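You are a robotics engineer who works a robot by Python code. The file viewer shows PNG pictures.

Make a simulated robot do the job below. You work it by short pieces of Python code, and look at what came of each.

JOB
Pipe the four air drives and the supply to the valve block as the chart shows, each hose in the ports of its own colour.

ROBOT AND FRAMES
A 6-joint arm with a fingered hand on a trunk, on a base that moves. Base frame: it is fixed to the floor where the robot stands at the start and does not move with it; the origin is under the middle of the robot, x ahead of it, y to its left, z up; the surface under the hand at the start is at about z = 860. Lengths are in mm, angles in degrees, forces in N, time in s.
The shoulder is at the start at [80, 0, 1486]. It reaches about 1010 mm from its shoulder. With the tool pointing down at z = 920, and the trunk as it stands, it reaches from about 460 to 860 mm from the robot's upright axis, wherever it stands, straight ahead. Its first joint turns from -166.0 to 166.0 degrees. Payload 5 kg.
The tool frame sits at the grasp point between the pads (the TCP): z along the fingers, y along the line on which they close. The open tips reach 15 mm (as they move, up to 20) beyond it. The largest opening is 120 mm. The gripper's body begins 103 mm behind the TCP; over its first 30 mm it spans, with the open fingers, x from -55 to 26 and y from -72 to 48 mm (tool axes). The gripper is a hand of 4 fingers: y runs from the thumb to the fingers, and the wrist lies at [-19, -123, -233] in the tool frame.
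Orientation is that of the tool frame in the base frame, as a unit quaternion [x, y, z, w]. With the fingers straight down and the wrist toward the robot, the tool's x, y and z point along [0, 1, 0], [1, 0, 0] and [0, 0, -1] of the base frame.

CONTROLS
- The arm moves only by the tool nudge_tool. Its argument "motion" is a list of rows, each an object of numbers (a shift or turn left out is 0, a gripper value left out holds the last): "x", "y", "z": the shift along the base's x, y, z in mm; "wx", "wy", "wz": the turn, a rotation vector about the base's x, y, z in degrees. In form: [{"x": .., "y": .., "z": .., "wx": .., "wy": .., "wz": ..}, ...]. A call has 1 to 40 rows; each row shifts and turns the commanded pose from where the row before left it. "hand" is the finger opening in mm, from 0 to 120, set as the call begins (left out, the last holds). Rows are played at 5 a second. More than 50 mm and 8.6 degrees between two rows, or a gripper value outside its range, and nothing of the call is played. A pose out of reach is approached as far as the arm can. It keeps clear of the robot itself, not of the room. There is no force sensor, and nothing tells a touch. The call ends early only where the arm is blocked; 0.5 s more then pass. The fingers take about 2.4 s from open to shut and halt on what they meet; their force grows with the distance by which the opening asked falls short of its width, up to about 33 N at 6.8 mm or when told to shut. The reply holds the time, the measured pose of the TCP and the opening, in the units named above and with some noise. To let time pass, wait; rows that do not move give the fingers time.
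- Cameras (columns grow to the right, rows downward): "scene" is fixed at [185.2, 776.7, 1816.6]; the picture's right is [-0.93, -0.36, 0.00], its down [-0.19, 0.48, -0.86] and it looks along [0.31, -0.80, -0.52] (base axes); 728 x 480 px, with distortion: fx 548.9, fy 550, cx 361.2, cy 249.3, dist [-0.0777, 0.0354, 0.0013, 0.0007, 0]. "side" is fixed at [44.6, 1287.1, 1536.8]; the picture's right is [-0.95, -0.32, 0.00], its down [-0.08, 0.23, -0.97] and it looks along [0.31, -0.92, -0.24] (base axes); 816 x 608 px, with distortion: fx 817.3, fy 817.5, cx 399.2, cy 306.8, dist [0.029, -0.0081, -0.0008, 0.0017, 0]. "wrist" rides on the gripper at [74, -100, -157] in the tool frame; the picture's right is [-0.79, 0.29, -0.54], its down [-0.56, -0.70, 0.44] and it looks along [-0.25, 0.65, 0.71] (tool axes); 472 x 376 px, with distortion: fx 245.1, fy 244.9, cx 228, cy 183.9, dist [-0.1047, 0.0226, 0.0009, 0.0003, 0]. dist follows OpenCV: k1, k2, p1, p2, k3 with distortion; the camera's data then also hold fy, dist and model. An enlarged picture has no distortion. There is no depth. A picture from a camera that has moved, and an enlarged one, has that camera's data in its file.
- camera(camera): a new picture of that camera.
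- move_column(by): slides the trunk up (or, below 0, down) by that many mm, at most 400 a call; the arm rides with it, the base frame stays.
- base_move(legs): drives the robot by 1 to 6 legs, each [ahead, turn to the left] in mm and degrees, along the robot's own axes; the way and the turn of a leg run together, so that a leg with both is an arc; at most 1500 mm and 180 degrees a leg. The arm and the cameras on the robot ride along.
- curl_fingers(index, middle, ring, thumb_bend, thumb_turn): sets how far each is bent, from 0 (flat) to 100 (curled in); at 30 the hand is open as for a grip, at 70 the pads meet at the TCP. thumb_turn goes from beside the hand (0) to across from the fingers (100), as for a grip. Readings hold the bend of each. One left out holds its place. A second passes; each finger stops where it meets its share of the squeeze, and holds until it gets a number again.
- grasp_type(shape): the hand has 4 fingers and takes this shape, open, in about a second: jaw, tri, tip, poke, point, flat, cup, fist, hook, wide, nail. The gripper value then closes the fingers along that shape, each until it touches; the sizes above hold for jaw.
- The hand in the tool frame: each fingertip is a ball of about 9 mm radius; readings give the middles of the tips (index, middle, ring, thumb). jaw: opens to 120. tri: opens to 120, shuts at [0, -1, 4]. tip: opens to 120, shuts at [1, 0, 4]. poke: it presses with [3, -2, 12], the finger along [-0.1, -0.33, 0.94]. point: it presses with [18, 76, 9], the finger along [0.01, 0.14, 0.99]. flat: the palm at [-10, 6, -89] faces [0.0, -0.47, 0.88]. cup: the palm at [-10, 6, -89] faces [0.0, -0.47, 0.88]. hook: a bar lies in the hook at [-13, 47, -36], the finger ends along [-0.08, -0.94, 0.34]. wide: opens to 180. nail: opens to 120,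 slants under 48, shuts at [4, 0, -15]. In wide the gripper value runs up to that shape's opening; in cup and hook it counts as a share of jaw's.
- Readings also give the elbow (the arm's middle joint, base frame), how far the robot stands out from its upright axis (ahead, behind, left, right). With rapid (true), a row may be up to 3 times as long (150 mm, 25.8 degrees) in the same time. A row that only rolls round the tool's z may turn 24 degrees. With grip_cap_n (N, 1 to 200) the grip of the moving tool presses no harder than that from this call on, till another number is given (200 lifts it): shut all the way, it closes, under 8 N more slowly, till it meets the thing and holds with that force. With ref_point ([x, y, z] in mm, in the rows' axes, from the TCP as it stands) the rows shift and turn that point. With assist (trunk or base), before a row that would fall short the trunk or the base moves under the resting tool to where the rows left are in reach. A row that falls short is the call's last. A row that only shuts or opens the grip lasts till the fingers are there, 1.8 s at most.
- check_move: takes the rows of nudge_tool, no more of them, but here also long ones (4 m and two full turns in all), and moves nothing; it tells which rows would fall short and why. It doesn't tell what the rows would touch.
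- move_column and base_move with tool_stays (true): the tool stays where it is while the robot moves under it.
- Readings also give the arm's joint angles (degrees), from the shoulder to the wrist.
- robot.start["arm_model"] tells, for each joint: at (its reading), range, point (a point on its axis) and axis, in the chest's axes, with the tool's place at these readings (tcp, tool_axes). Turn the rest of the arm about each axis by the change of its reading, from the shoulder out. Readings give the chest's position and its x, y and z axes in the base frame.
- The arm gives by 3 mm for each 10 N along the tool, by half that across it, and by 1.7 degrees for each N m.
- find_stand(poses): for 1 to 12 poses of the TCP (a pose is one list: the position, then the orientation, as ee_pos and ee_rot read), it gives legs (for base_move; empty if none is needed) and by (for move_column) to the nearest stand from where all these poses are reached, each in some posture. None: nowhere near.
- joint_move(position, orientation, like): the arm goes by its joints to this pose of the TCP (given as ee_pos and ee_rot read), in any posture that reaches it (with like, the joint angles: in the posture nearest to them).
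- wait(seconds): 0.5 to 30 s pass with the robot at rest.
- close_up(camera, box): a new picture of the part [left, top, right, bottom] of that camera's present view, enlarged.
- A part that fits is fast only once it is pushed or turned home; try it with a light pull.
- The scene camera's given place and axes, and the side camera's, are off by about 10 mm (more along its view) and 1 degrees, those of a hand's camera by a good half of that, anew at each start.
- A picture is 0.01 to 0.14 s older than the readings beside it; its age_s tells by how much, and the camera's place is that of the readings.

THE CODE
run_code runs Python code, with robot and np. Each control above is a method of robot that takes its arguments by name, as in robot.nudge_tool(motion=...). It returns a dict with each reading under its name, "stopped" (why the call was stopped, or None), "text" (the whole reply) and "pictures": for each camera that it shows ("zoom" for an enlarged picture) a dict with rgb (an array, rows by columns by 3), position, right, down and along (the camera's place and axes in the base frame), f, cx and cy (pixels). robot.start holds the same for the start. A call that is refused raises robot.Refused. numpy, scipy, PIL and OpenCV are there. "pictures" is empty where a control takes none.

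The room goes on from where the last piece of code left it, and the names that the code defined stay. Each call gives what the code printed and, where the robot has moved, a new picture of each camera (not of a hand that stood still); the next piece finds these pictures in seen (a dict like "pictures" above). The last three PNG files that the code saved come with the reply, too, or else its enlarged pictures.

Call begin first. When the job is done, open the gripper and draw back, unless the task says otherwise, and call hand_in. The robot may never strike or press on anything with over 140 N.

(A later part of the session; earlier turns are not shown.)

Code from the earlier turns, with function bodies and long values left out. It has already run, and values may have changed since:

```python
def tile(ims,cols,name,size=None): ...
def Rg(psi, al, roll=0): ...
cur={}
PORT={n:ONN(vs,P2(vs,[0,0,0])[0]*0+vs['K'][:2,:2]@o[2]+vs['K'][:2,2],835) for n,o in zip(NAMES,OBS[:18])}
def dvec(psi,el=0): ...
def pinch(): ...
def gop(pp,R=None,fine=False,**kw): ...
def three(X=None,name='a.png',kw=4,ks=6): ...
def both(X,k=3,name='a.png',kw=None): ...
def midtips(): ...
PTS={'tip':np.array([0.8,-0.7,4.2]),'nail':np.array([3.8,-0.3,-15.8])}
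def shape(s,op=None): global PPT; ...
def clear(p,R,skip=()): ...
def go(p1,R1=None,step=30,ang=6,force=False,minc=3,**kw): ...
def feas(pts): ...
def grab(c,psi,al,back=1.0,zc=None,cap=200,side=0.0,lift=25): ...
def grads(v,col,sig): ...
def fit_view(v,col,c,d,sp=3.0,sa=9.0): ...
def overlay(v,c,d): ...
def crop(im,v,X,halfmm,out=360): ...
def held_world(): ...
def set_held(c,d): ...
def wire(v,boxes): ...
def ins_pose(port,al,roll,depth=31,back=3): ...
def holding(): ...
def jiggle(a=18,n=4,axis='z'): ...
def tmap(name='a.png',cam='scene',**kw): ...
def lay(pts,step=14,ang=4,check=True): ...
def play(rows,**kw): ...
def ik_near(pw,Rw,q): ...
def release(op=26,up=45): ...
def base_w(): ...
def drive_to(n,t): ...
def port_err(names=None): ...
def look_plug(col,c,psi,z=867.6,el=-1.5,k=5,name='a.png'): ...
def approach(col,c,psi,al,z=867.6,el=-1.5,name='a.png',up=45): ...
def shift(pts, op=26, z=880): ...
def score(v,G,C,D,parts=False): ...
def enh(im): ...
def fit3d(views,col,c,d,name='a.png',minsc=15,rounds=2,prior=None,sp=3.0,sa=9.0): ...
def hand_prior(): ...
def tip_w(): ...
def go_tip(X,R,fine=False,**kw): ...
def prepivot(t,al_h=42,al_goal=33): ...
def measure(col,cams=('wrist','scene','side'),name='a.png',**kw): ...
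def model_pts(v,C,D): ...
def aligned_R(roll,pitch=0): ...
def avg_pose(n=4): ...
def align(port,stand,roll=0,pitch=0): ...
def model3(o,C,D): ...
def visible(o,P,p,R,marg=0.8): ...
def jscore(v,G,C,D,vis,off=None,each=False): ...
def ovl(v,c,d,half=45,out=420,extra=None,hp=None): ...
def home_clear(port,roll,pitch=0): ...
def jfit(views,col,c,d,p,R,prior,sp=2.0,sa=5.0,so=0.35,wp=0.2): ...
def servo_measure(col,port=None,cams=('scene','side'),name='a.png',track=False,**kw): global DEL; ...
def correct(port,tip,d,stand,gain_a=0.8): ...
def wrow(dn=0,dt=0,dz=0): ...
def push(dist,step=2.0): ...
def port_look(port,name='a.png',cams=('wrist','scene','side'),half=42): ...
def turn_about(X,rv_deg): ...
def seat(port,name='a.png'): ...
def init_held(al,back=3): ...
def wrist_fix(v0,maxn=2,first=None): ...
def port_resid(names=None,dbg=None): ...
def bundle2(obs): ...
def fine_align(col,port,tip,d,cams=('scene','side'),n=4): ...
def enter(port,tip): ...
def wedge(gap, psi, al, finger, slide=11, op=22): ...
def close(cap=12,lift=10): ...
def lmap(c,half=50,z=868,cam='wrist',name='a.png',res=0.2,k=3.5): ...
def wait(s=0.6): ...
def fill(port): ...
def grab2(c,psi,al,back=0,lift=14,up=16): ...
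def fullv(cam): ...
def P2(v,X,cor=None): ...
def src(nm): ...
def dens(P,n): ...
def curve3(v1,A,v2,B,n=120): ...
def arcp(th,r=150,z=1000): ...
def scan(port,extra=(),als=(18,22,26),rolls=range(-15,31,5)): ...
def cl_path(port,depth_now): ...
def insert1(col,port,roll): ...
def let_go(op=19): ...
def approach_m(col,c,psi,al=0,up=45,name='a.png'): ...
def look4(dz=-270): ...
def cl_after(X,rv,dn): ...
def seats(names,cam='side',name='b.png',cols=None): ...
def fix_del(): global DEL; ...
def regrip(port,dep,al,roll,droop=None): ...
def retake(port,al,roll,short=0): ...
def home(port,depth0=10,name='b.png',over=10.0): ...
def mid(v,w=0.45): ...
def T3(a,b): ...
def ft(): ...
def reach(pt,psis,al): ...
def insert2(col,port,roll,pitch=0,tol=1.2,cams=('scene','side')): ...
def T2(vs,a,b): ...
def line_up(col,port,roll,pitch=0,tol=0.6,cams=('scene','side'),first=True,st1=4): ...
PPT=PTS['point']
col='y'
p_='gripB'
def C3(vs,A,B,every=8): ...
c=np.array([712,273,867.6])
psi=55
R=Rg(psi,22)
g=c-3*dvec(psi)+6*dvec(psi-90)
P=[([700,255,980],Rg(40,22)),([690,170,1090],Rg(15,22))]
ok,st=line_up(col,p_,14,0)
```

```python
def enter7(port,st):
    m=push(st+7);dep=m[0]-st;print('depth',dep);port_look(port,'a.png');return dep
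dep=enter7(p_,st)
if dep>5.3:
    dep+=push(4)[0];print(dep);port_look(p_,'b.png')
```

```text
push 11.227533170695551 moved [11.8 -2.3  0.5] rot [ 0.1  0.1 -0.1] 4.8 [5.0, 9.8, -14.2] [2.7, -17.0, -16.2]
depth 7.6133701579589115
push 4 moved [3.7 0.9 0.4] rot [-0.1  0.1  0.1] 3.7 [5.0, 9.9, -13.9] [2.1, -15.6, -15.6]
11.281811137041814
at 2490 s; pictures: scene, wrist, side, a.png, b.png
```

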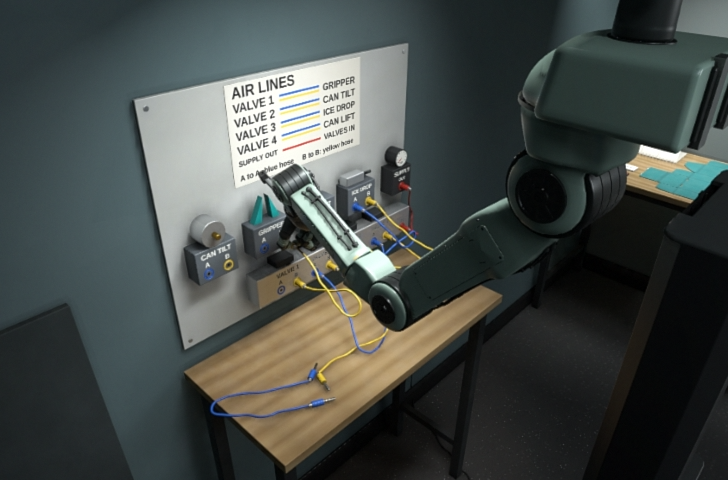

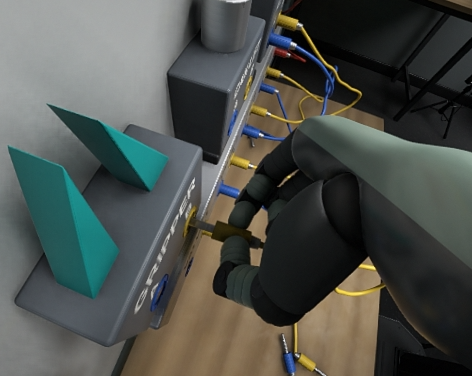

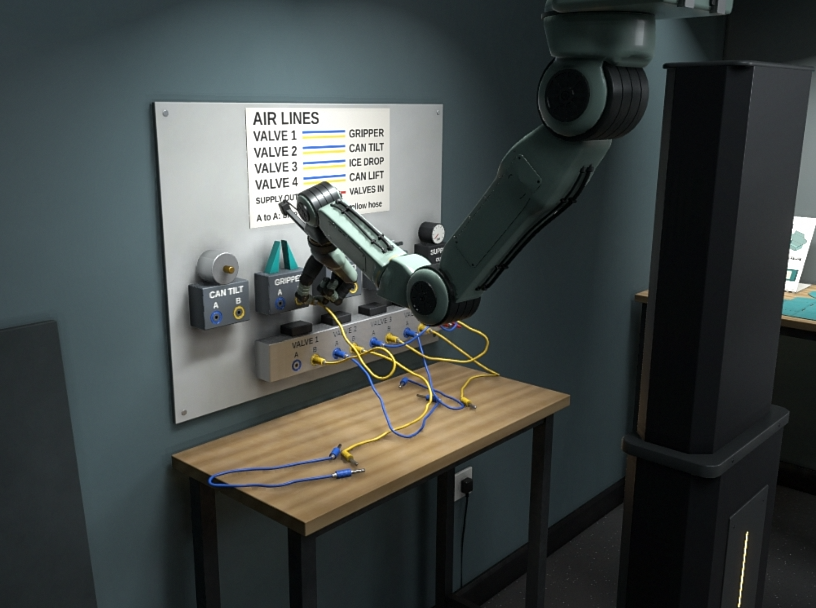

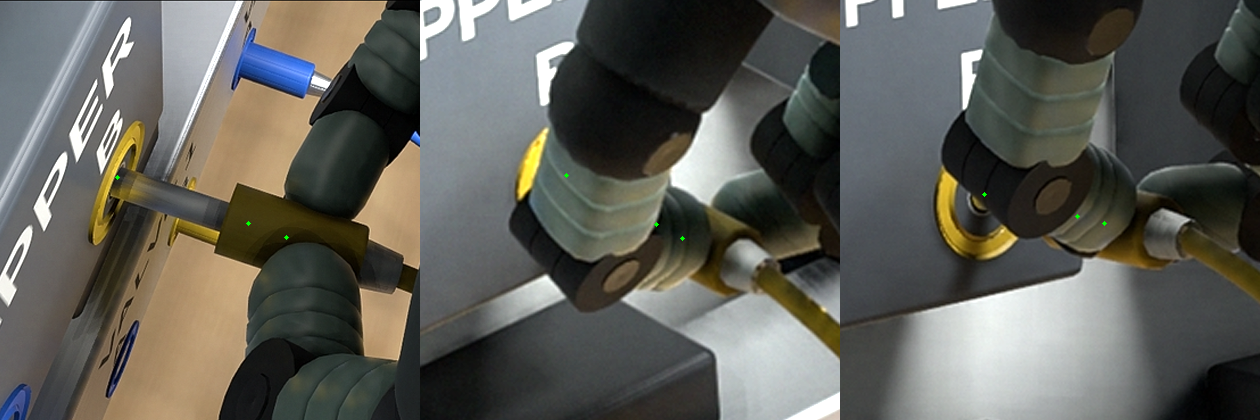

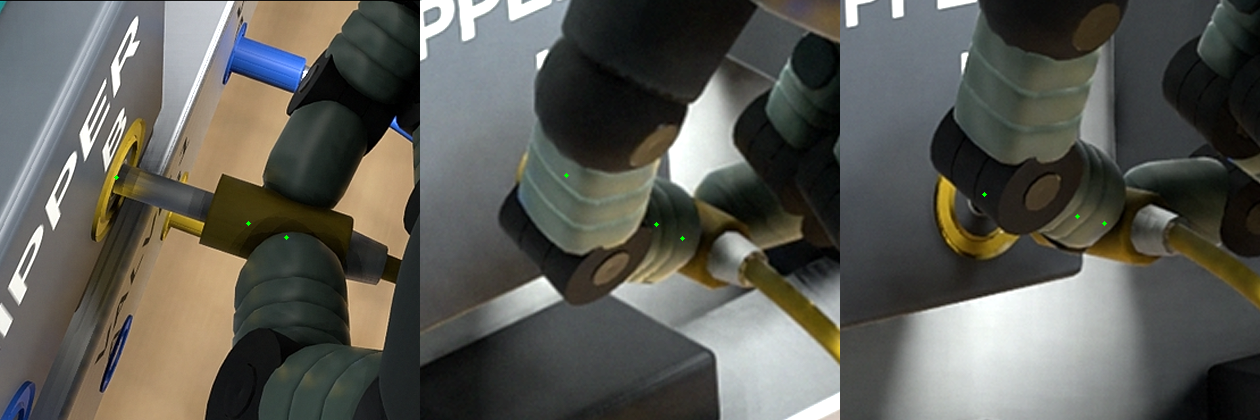

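```python
dep=10+push(4.5)[0];print(dep)
regrip(p_,dep,26,8)
```

```text
push 4.5 moved [ 4.6  1.7 -0.7] rot [ 0.  -0.1  0.1] 4.0 [5.0, 9.9, -13.9] [1.7, -15.6, -17.5]
14.60558193937834
opening 19.7 [3.7, 19.1, -14.1] [3.1, -19.4, -16.6]
closed 4.8 [5.4, 10.2, -14.5] [2.6, -16.2, -17.1]
[(10, (43.6, 'iPIP', 'lift')), (20, (34.1, 'iPIP', 'lift')), (30, (24.8, 'iPIP', 'lift')), (33, (22.2, 'iPIP', 'lift'))]
at 2501 s; pictures: scene, wrist, side, a.png
```

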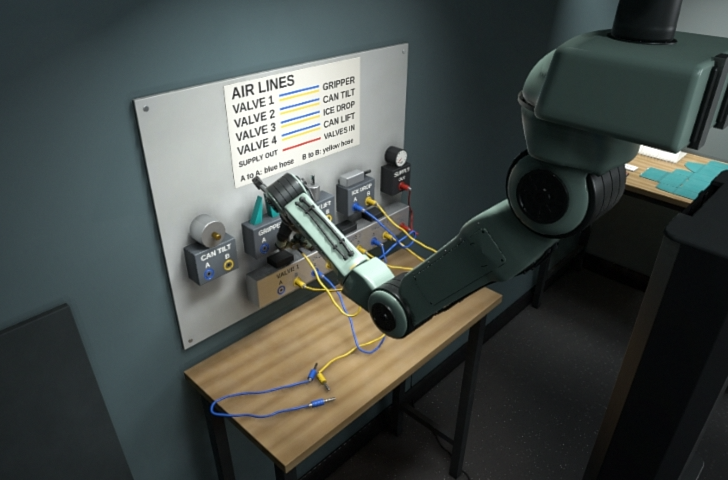

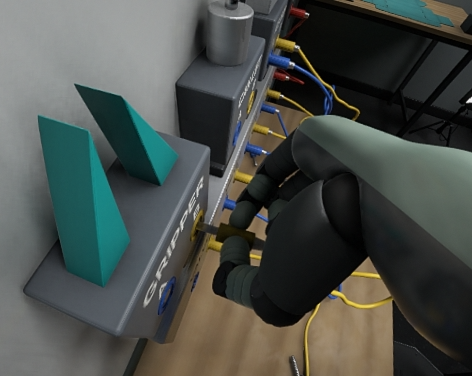

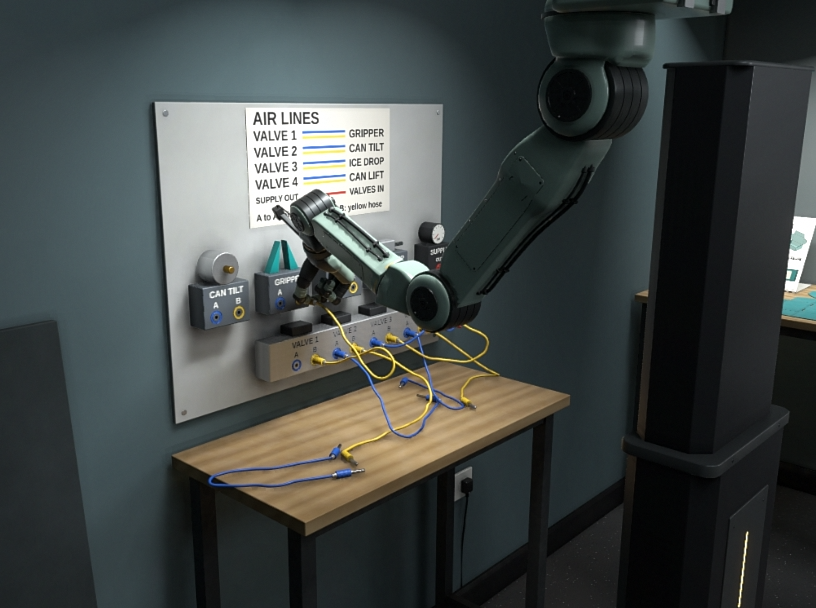

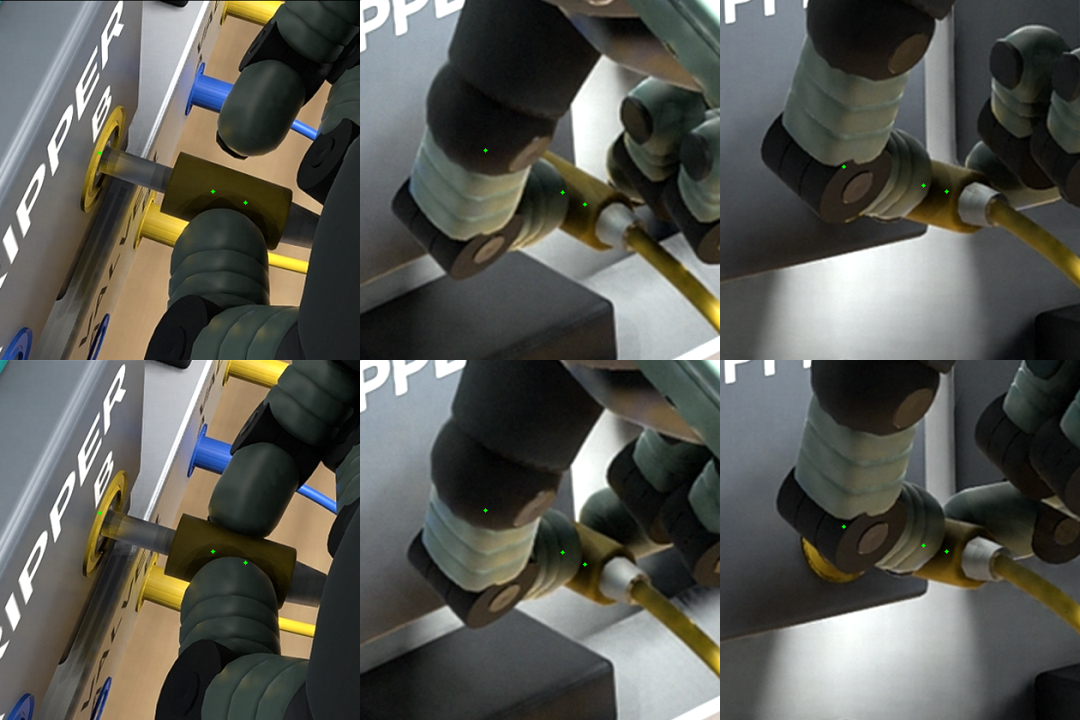

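```python
dep=13.0
regrip(p_,dep,26,8,droop=5.5)
```

```text
opening 19.6 [3.9, 18.3, -15.3] [2.8, -19.0, -16.8]
closed 8.1 [5.1, 11.9, -15.0] [2.6, -15.2, -17.3]
[(10, (42.8, 'iPIP', 'lift')), (20, (33.4, 'iPIP', 'lift')), (30, (24.2, 'tMCP', 'grip')), (33, (21.2, 'tMCP', 'grip'))]
at 2510 s; pictures: scene, wrist, side, a.png
```

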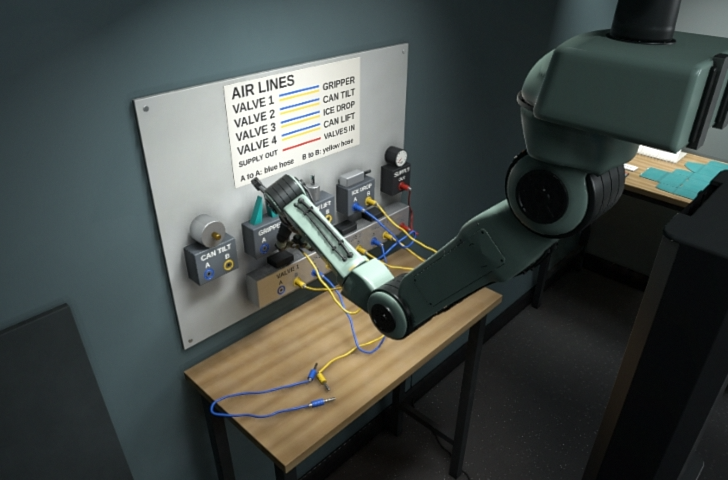

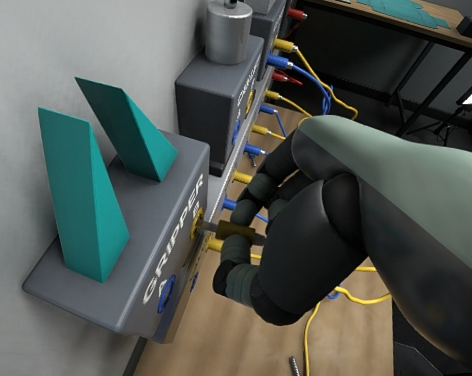

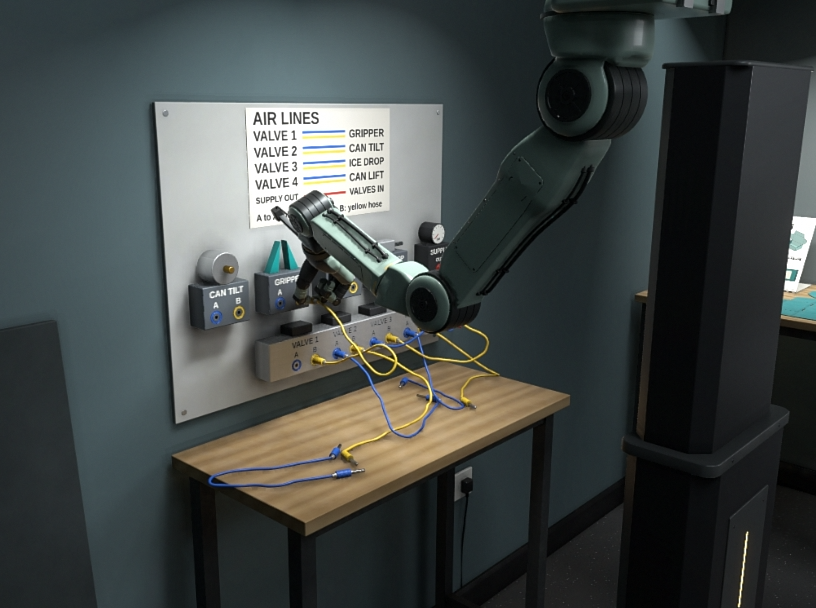

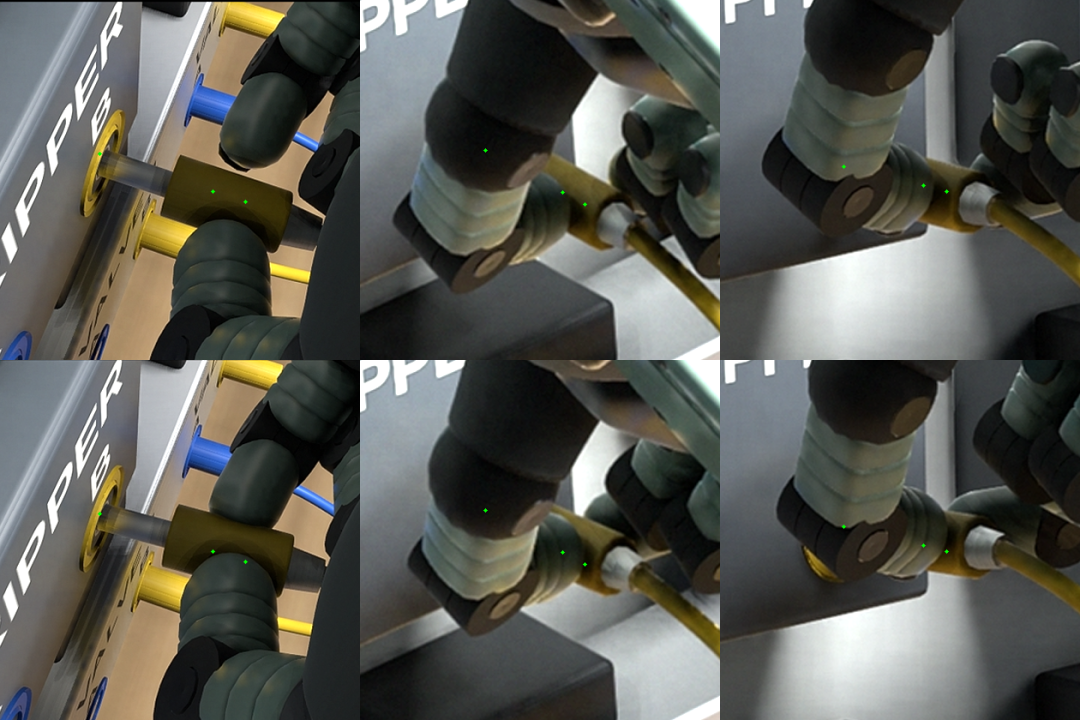

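```python
home(p_,13.0)
```

```text
push 10.2 moved [ 2.7 -1.4  0.8] rot [ 0.1 -0.1 -0.2] 6.9 [5.1, 11.9, -15.0] [0.6, -14.7, -17.4]
push 6.800000000000001 moved [ 3.4  0.4 -0.5] rot [-0.1  0.  -0.2] 6.9 [5.9, 12.5, -15.3] [-1.8, -14.6, -18.5]
push 4.0 moved [2.1 0.8 1.3] rot [0. 0. 0.] 7.4 [5.9, 12.5, -15.3] [-2.8, -13.5, -17.4]
large lag, stop
travel 8.2 lag 12.8
push -16.317046487613197 moved [-2.5  0.1 -0.4] rot [0.1 0.  0.6] 6.7 [3.8, 12.5, -14.2] [-0.9, -15.1, -18.2]
push 2.0 moved [ 0.1 -0.1  0. ] rot [0. 0. 0.] 6.3 [3.8, 12.5, -14.2] [-1.3, -13.9, -18.2]
at 2518 s; pictures: scene, wrist, side, b.png
```

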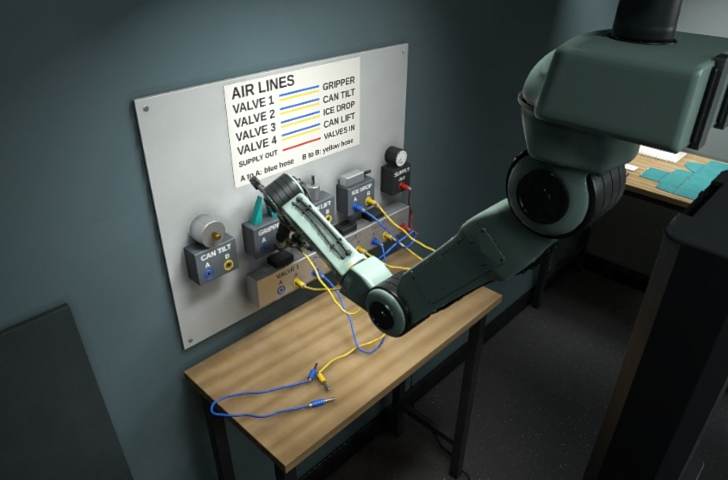

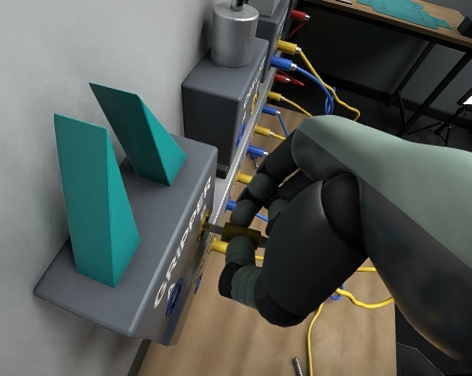

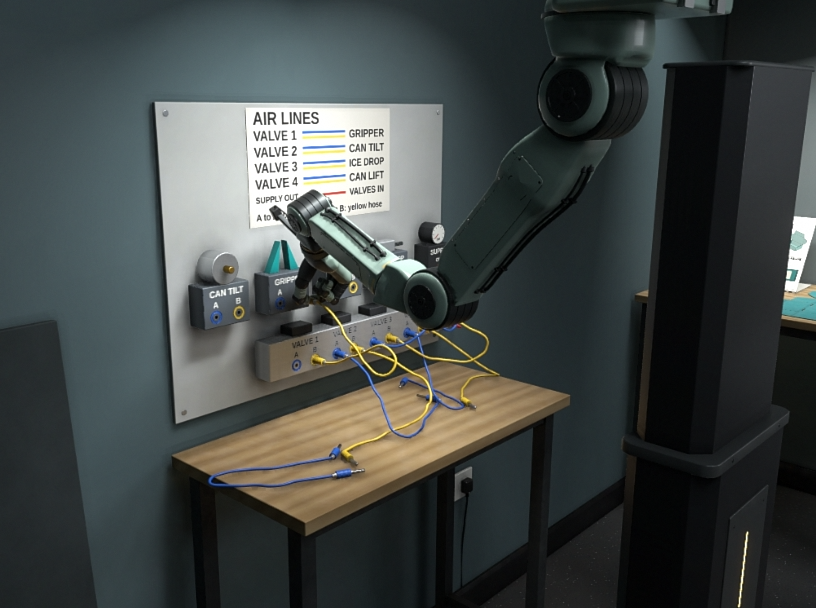

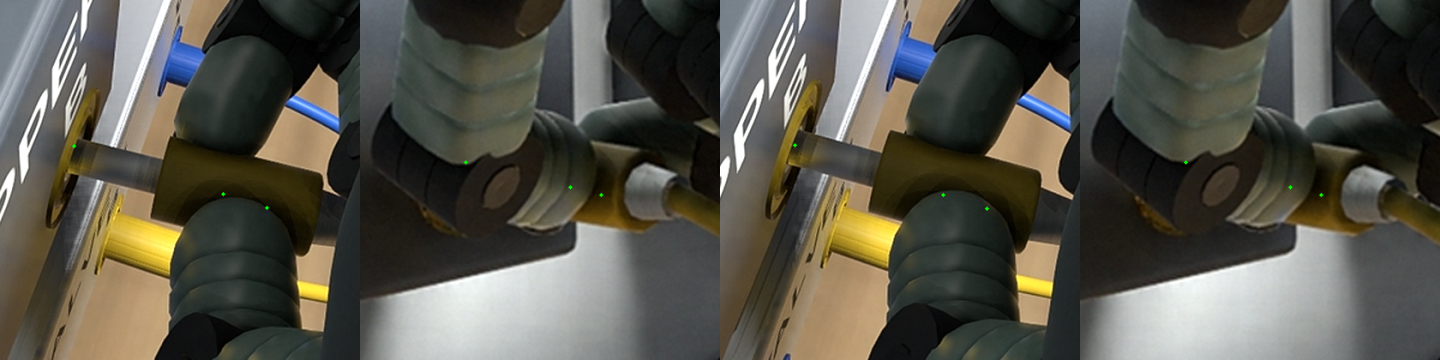

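```python
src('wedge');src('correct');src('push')
push(-4)
regrip(p_,13.5,26,8,droop=4.5)
play([dict(z=-1.5),{}]);wait(0.3)
tip,d,vv=servo_measure(col,p_,sp=2.5,sa=6,name='b.png')
```

```text
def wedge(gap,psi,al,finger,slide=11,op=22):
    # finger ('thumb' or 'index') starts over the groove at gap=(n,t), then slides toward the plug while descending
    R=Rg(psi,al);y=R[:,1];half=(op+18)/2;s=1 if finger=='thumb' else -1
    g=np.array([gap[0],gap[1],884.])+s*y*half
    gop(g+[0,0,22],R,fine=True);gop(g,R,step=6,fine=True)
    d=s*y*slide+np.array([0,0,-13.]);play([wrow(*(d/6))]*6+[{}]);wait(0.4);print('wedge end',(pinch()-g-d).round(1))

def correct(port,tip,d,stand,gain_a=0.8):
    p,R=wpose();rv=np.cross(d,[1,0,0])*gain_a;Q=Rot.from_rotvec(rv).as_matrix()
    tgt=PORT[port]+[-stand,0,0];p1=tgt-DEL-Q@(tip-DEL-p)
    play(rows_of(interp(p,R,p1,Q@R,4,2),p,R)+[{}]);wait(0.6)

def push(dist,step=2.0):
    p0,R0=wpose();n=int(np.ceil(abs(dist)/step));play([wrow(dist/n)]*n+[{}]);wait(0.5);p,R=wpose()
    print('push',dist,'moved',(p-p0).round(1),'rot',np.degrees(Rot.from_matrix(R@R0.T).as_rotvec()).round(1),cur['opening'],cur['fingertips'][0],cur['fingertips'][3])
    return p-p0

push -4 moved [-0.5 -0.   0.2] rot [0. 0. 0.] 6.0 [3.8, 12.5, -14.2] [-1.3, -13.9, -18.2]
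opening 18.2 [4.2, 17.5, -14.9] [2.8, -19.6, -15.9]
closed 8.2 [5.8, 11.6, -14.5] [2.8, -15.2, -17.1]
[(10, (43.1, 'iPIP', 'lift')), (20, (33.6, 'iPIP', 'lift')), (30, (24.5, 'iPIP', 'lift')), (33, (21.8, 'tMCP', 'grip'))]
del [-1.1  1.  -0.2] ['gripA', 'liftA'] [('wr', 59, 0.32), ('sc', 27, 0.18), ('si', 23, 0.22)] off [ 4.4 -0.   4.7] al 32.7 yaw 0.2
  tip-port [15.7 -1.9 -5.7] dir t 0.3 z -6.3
at 2529 s; pictures: scene, wrist, side, a.png, b.png
```

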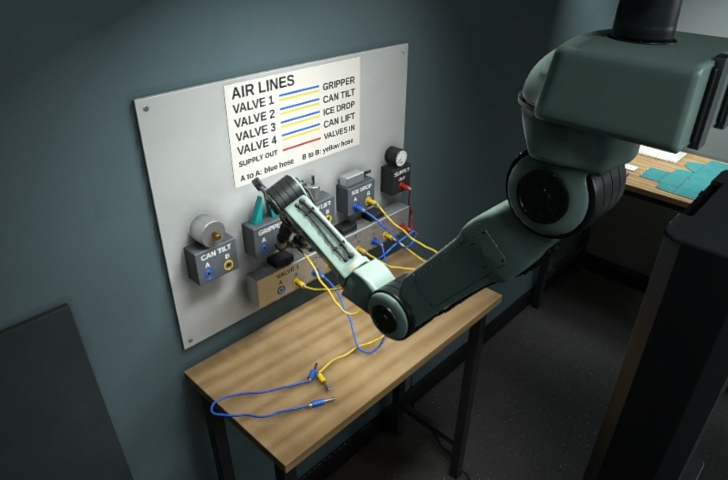

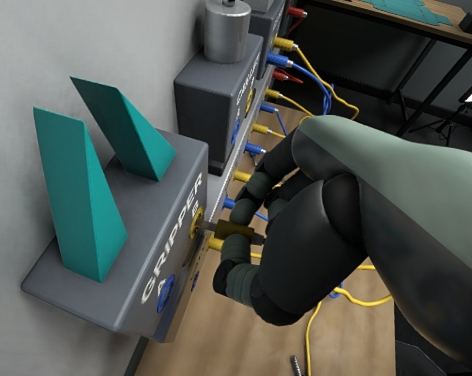

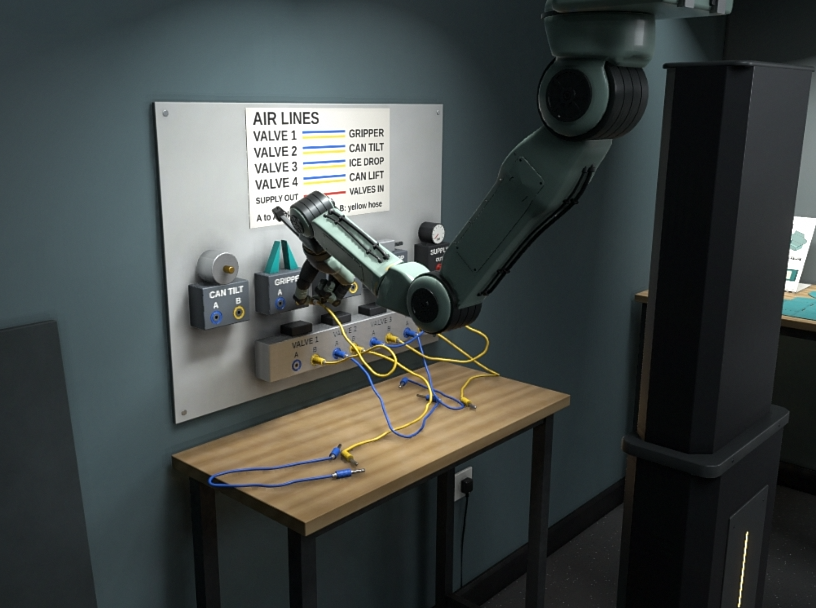

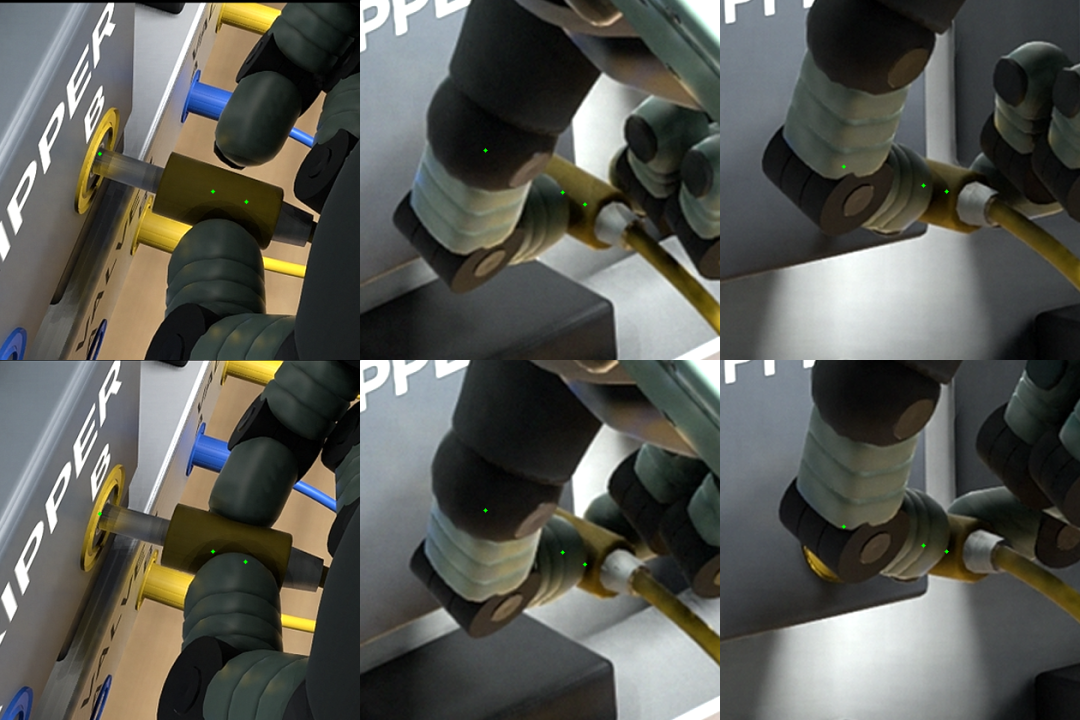

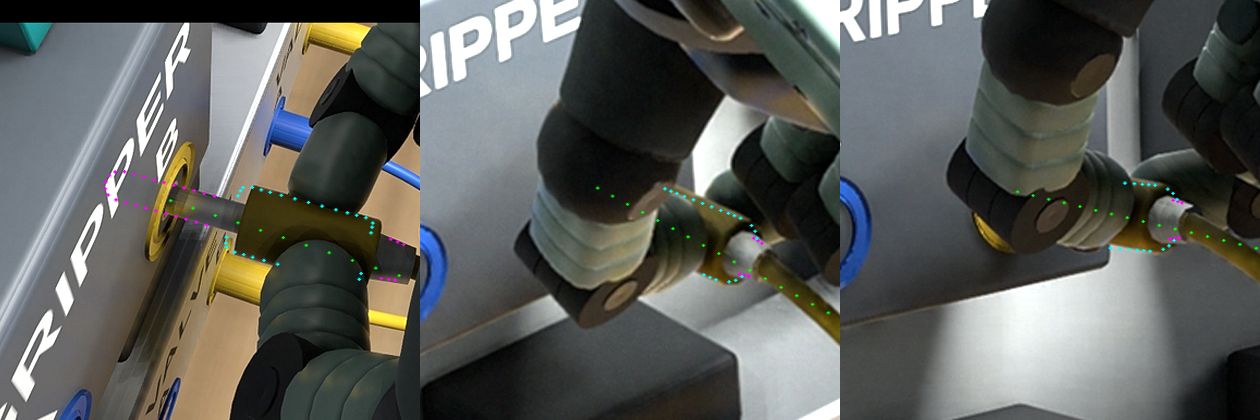

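```python
play([wrow(0,1.0,-2.2),{}]);wait(0.3)
a=port_look(p_,None,('wrist','side'),32)
m=push(4)[0];m+=push(3)[0]
b=port_look(p_,None,('wrist','side'),32);tile(a+b,4,'a.png',360);print(m)
```

```text
push 4 moved [ 2.2 -1.7 -1.8] rot [ 0.2 -0.1  0.1] 6.7 [5.9, 12.2, -14.1] [2.9, -13.8, -18.2]
push 3 moved [2.9 0.8 0.6] rot [-0.3 -0.   0.2] 7.0 [5.7, 12.4, -15.0] [2.9, -13.8, -18.2]
5.063661256710816
at 2533 s; pictures: scene, wrist, side, a.png
```

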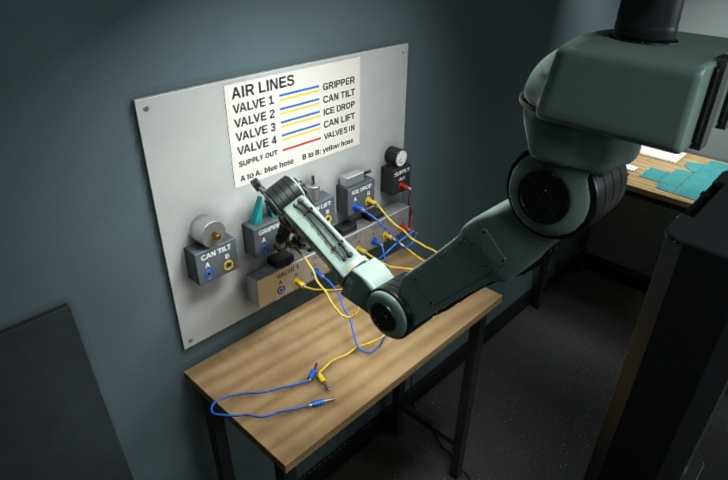

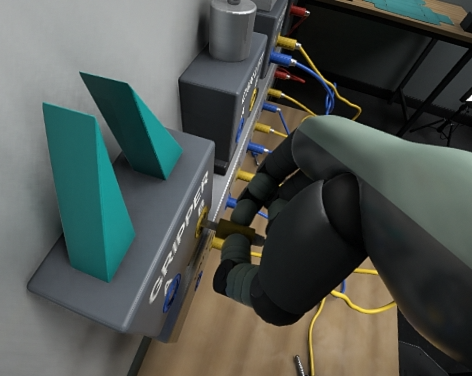

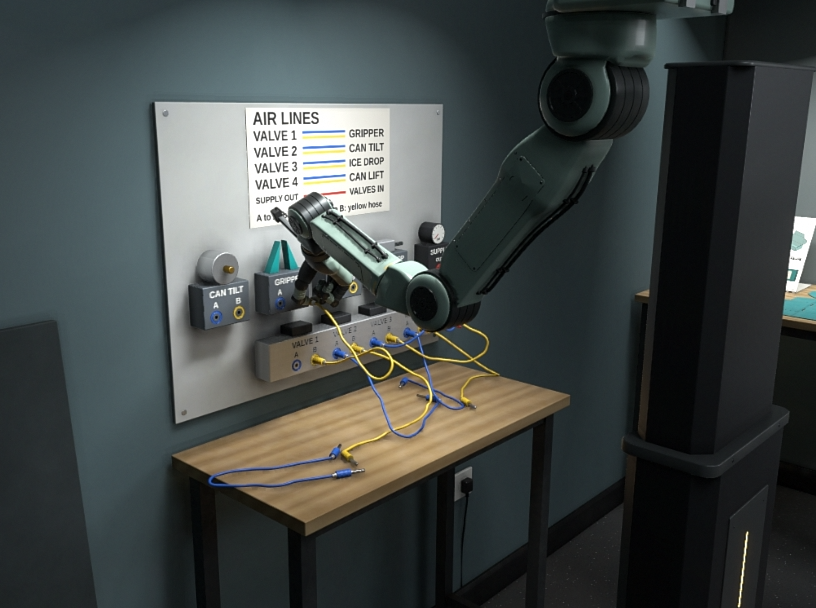

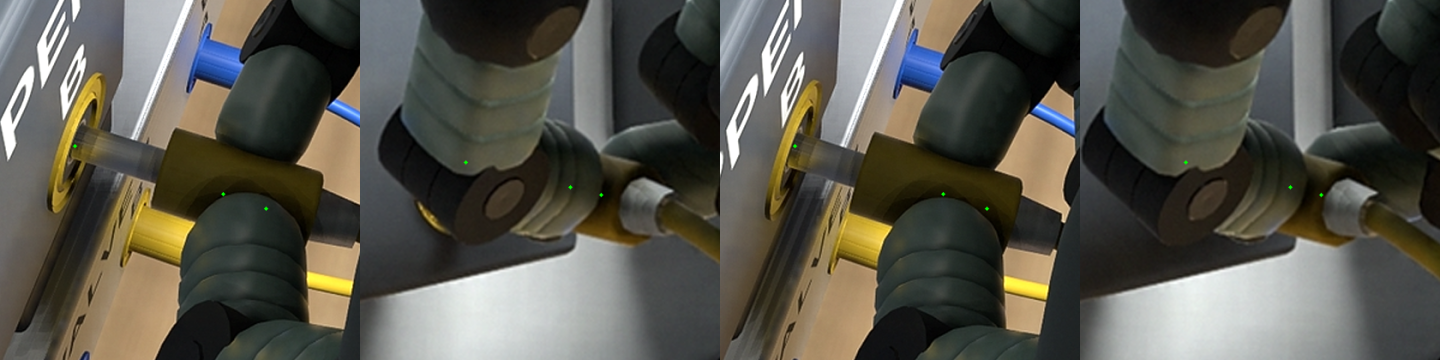

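```python
push(-1.5)
home(p_,18.0)
```

```text
push -1.5 moved [0.  0.  0.1] rot [0. 0. 0.] 7.0 [5.7, 12.4, -15.0] [2.9, -13.8, -18.2]
push 7.199999999999999 moved [ 2.2  1.1 -0.3] rot [ 0.   0.1 -0.2] 7.4 [5.7, 12.4, -15.0] [2.0, -13.9, -18.0]
push 4.800000000000001 moved [ 4.3 -0.1  0.5] rot [0. 0. 0.] 7.7 [5.7, 12.4, -15.0] [1.5, -15.0, -18.1]
push 4.0 moved [ 4.4  0.3 -0.7] rot [ 0.2 -0.2 -0.1] 7.7 [5.7, 12.4, -15.0] [1.5, -13.7, -18.3]
push 3.0 moved [ 3.  -0.6  1.3] rot [-0.2  0.1  0.1] 7.7 [5.7, 12.4, -15.0] [2.2, -14.7, -18.0]
push 3.0 moved [ 0.4 -0.  -0.2] rot [ 0.   0.  -0.1] 8.5 [5.7, 12.4, -15.0] [2.2, -14.7, -18.0]
travel 14.4 lag 7.6
push -11.140644185841438 moved [-1.8  0.9 -0.6] rot [-0.   0.3  0.4] 7.8 [5.3, 11.2, -14.6] [3.4, -15.4, -17.8]
push 2.0 moved [ 0.2  0.1 -0.1] rot [-0.1 -0.1 -0.1] 7.8 [5.3, 11.2, -14.6] [3.4, -15.4, -17.8]
at 2543 s; pictures: scene, wrist, side, b.png
```

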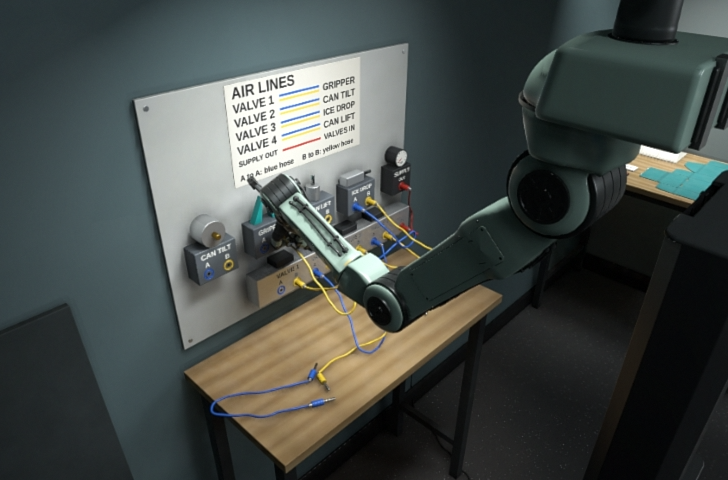

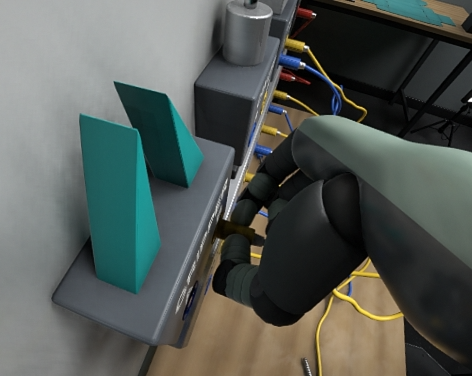

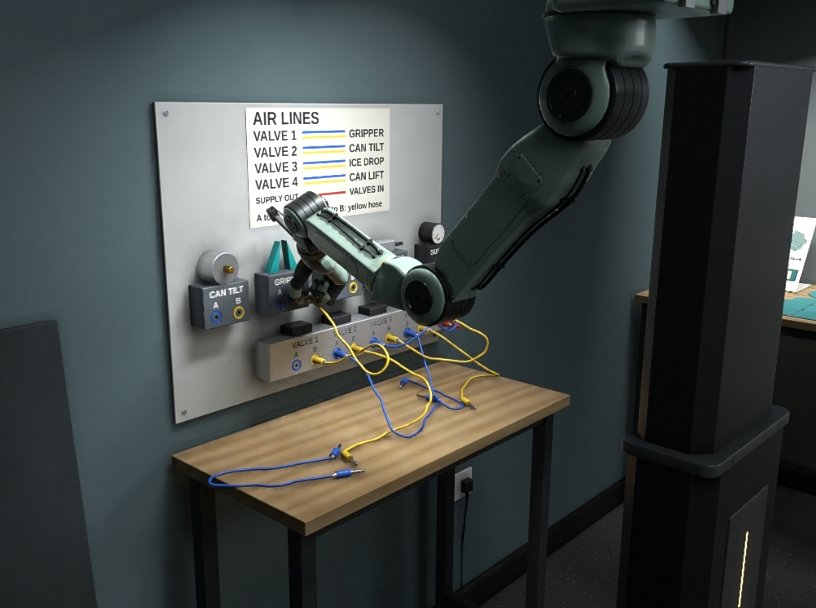

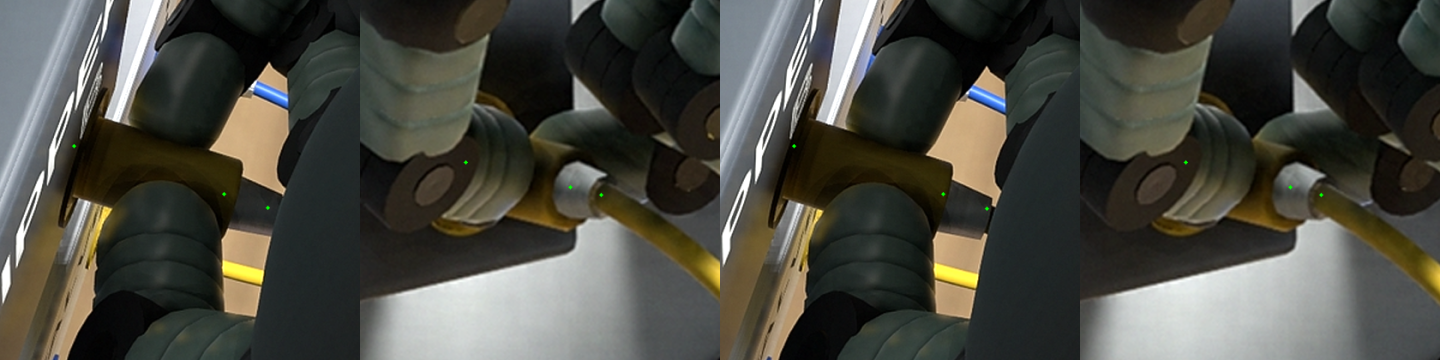

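```python
let_go();fill(p_)
gop([640,70,1260],Rg(20,25))
gop([570,-40,1270],Rg(50,25));wait(0.5)
seats(['gripB','V1B','iceB'],'side','b.png')
tmap(c=(660,20),half=(390,215),res=0.6)
vs=both([680,30,980],2.6,'c.png')
```

```text
opening 19.8 [3.7, 18.2, -14.8] [2.9, -19.6, -17.1]
at 2552 s; pictures: scene, wrist, side, b.png, a.png, c.png
```

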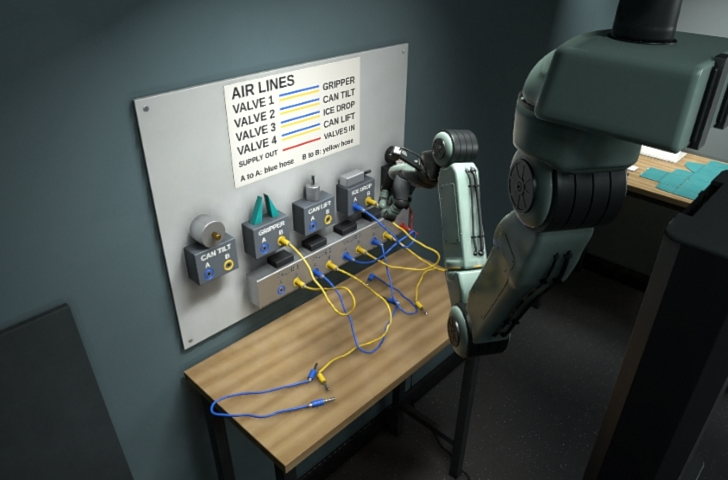

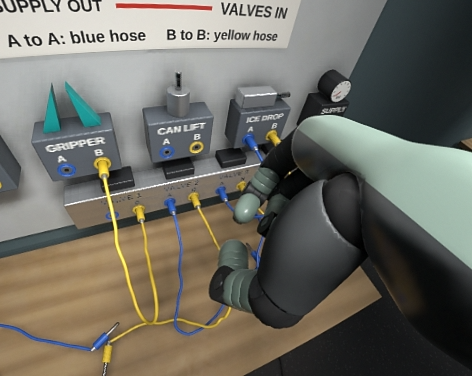

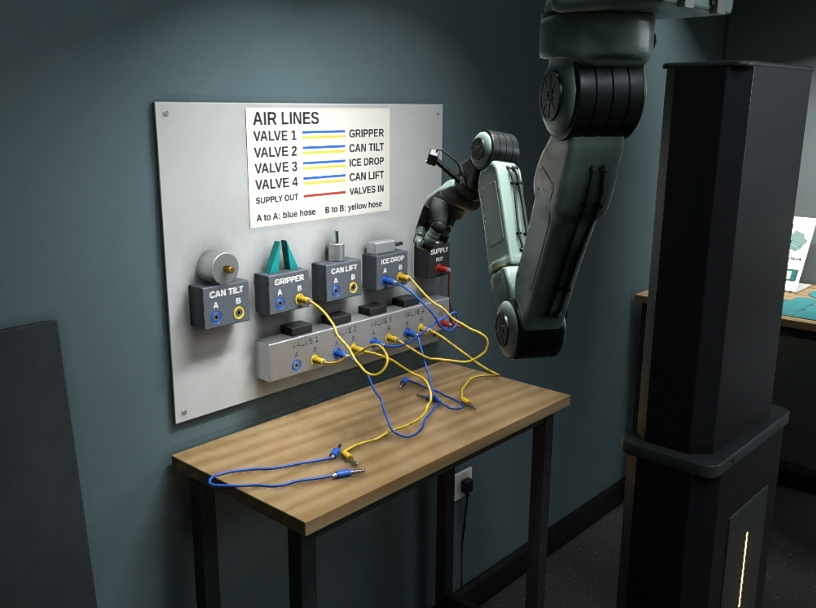

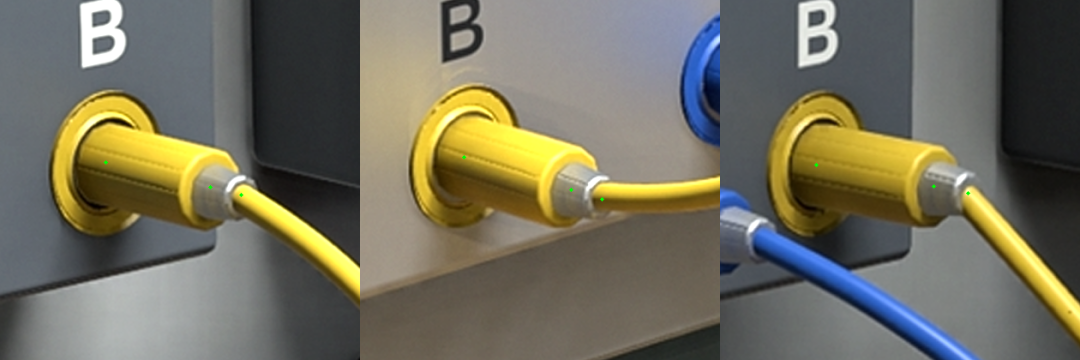

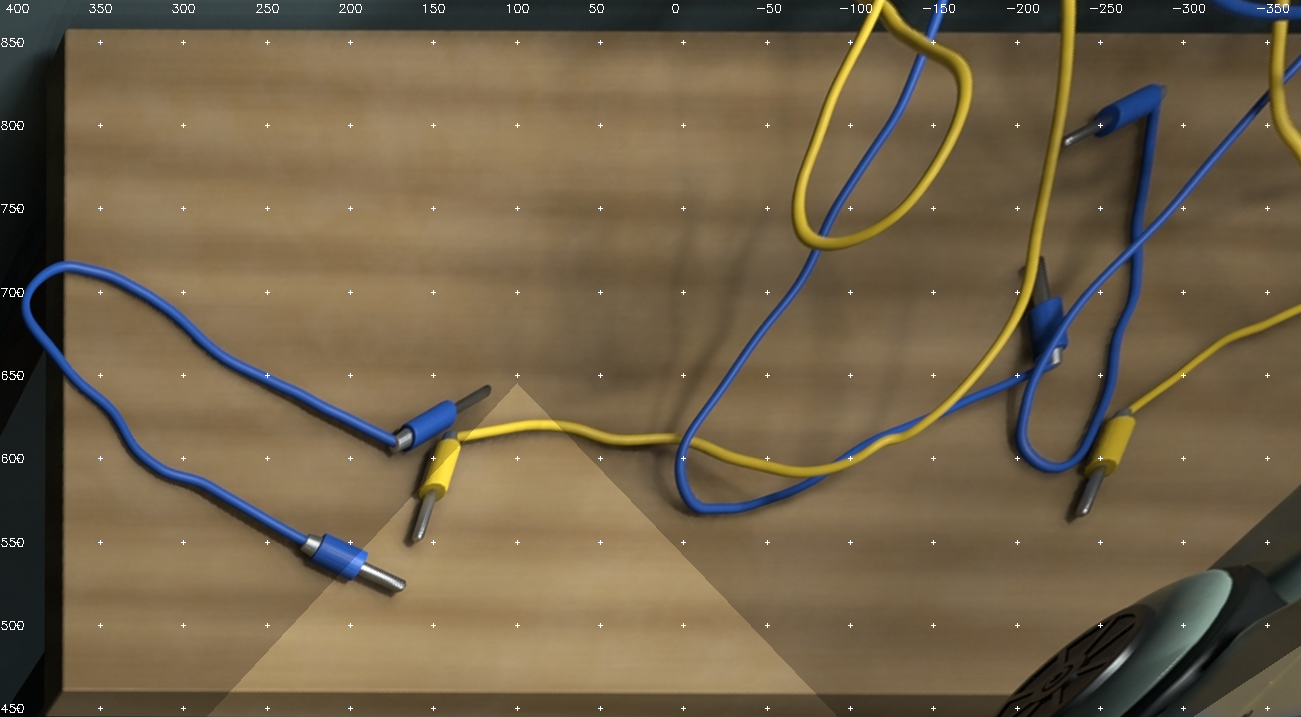

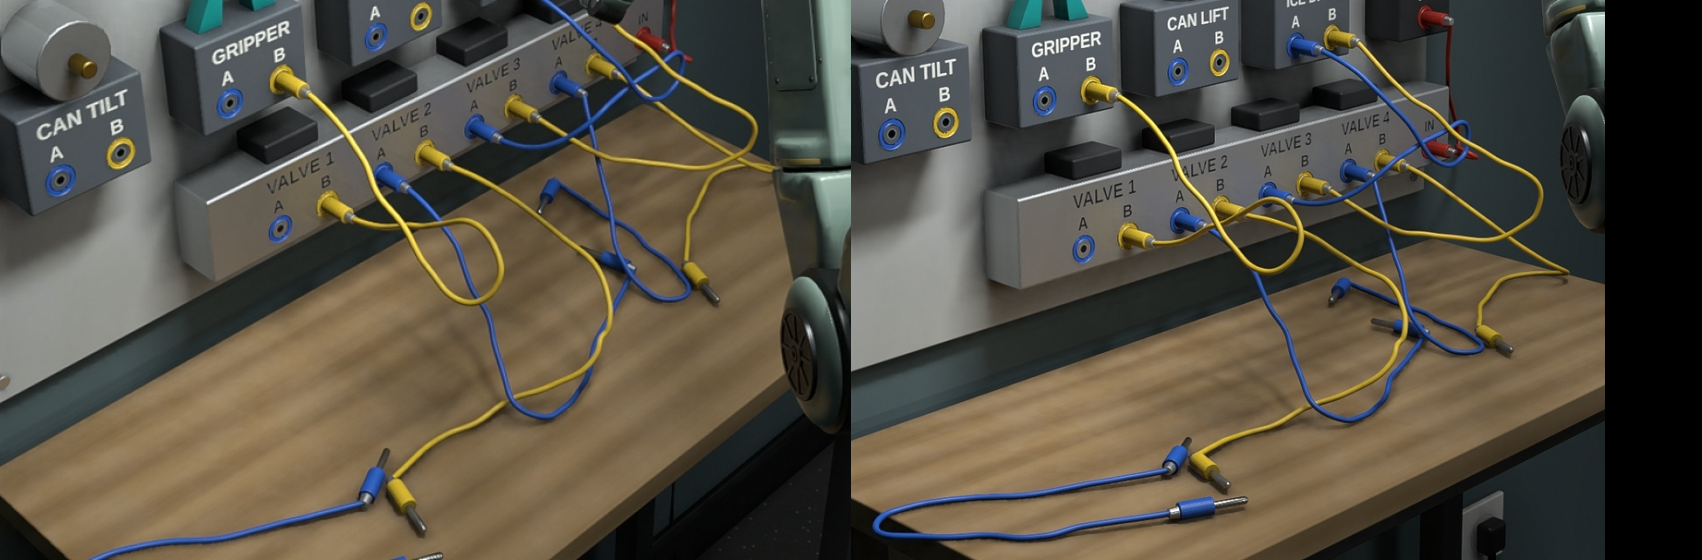

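```python
gop([560,150,1250],Rg(20,15))
shape('point');PTS['point']=np.array(cur['fingertips'][0],float);PPT=PTS['point'];print(PPT)
R=Rg(10,8,0)
feas([([560,150,1100],R),([610,125,930],R),([626,113,872],R)])
gop([560,170,1100],R);gop([600,125,925],R);wait(0.5)
lmap([625,150],60,res=0.22,k=2.8,name='a.png');
```

```text
Traceback (most recent call last):
  File "code343", line 1, in <module>
    gop([560,150,1250],Rg(20,15))
    ~~~^^^^^^^^^^^^^^^^^^^^^^^^^^
  File "code17", line 15, in gop
    r=go(p,R,**kw)
  File "code29", line 24, in go
    if (mm<0.2 or jm>30) and not force: raise Exception('path infeasible margin %.1f jump %.1f'%(mm,jm))
                                        ^^^^^^^^^^^^^^^^^^^^^^^^^^^^^^^^^^^^^^^^^^^^^^^^^^^^^^^^^^^^^^^^
Exception: path infeasible margin -7.3 jump 9.1
at 2552 s; pictures: none, as the robot has not moved
```

```python
R=Rg(10,8,0)
feas([([570,190,1250],Rg(45,25)),([570,200,1060],Rg(20,18)),([600,140,930],R)])
gop([570,190,1250],Rg(45,25));gop([570,200,1060],Rg(20,18))
shape('point');PTS['point']=np.array(cur['fingertips'][0],float);PPT=PTS['point'];print(PPT,pinch())
feas([([600,125,925],R),([626,113,872],R)])
gop([600,125,925],R);wait(0.5)
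lmap([625,150],60,res=0.22,k=2.8,name='a.png');
```

```text
[ 570  190 1250] margin 6 jump 6 [  -6.   11.    0.  140.  -15. -109.   48.] (209.9, 'iPIP', 'lifttop')
[ 570  200 1060] margin 9 jump 6 [-19.   2.   0. 115. -37. -96.  84.] (192.4, 'iPIP', 'pluggripB')
[600 140 930] margin 20 jump 7 [-12.   9.   0.  86. -37. -88.  93.] (82.4, 'rPIP', 'table')
[17.9 79.8 -2.6] [ 615.755  130.745 1051.581]
[600 125 925] margin 20 jump 6 [-21.   7.   0.  89. -38. -94.  99.] (88.5, 'rPIP', 'table')
[626 113 872] margin 24 jump 5 [-18.  11.   0.  75. -38. -85. 103.] (35.5, 'rPIP', 'table')
at 2559 s; pictures: scene, wrist, side, a.png
```

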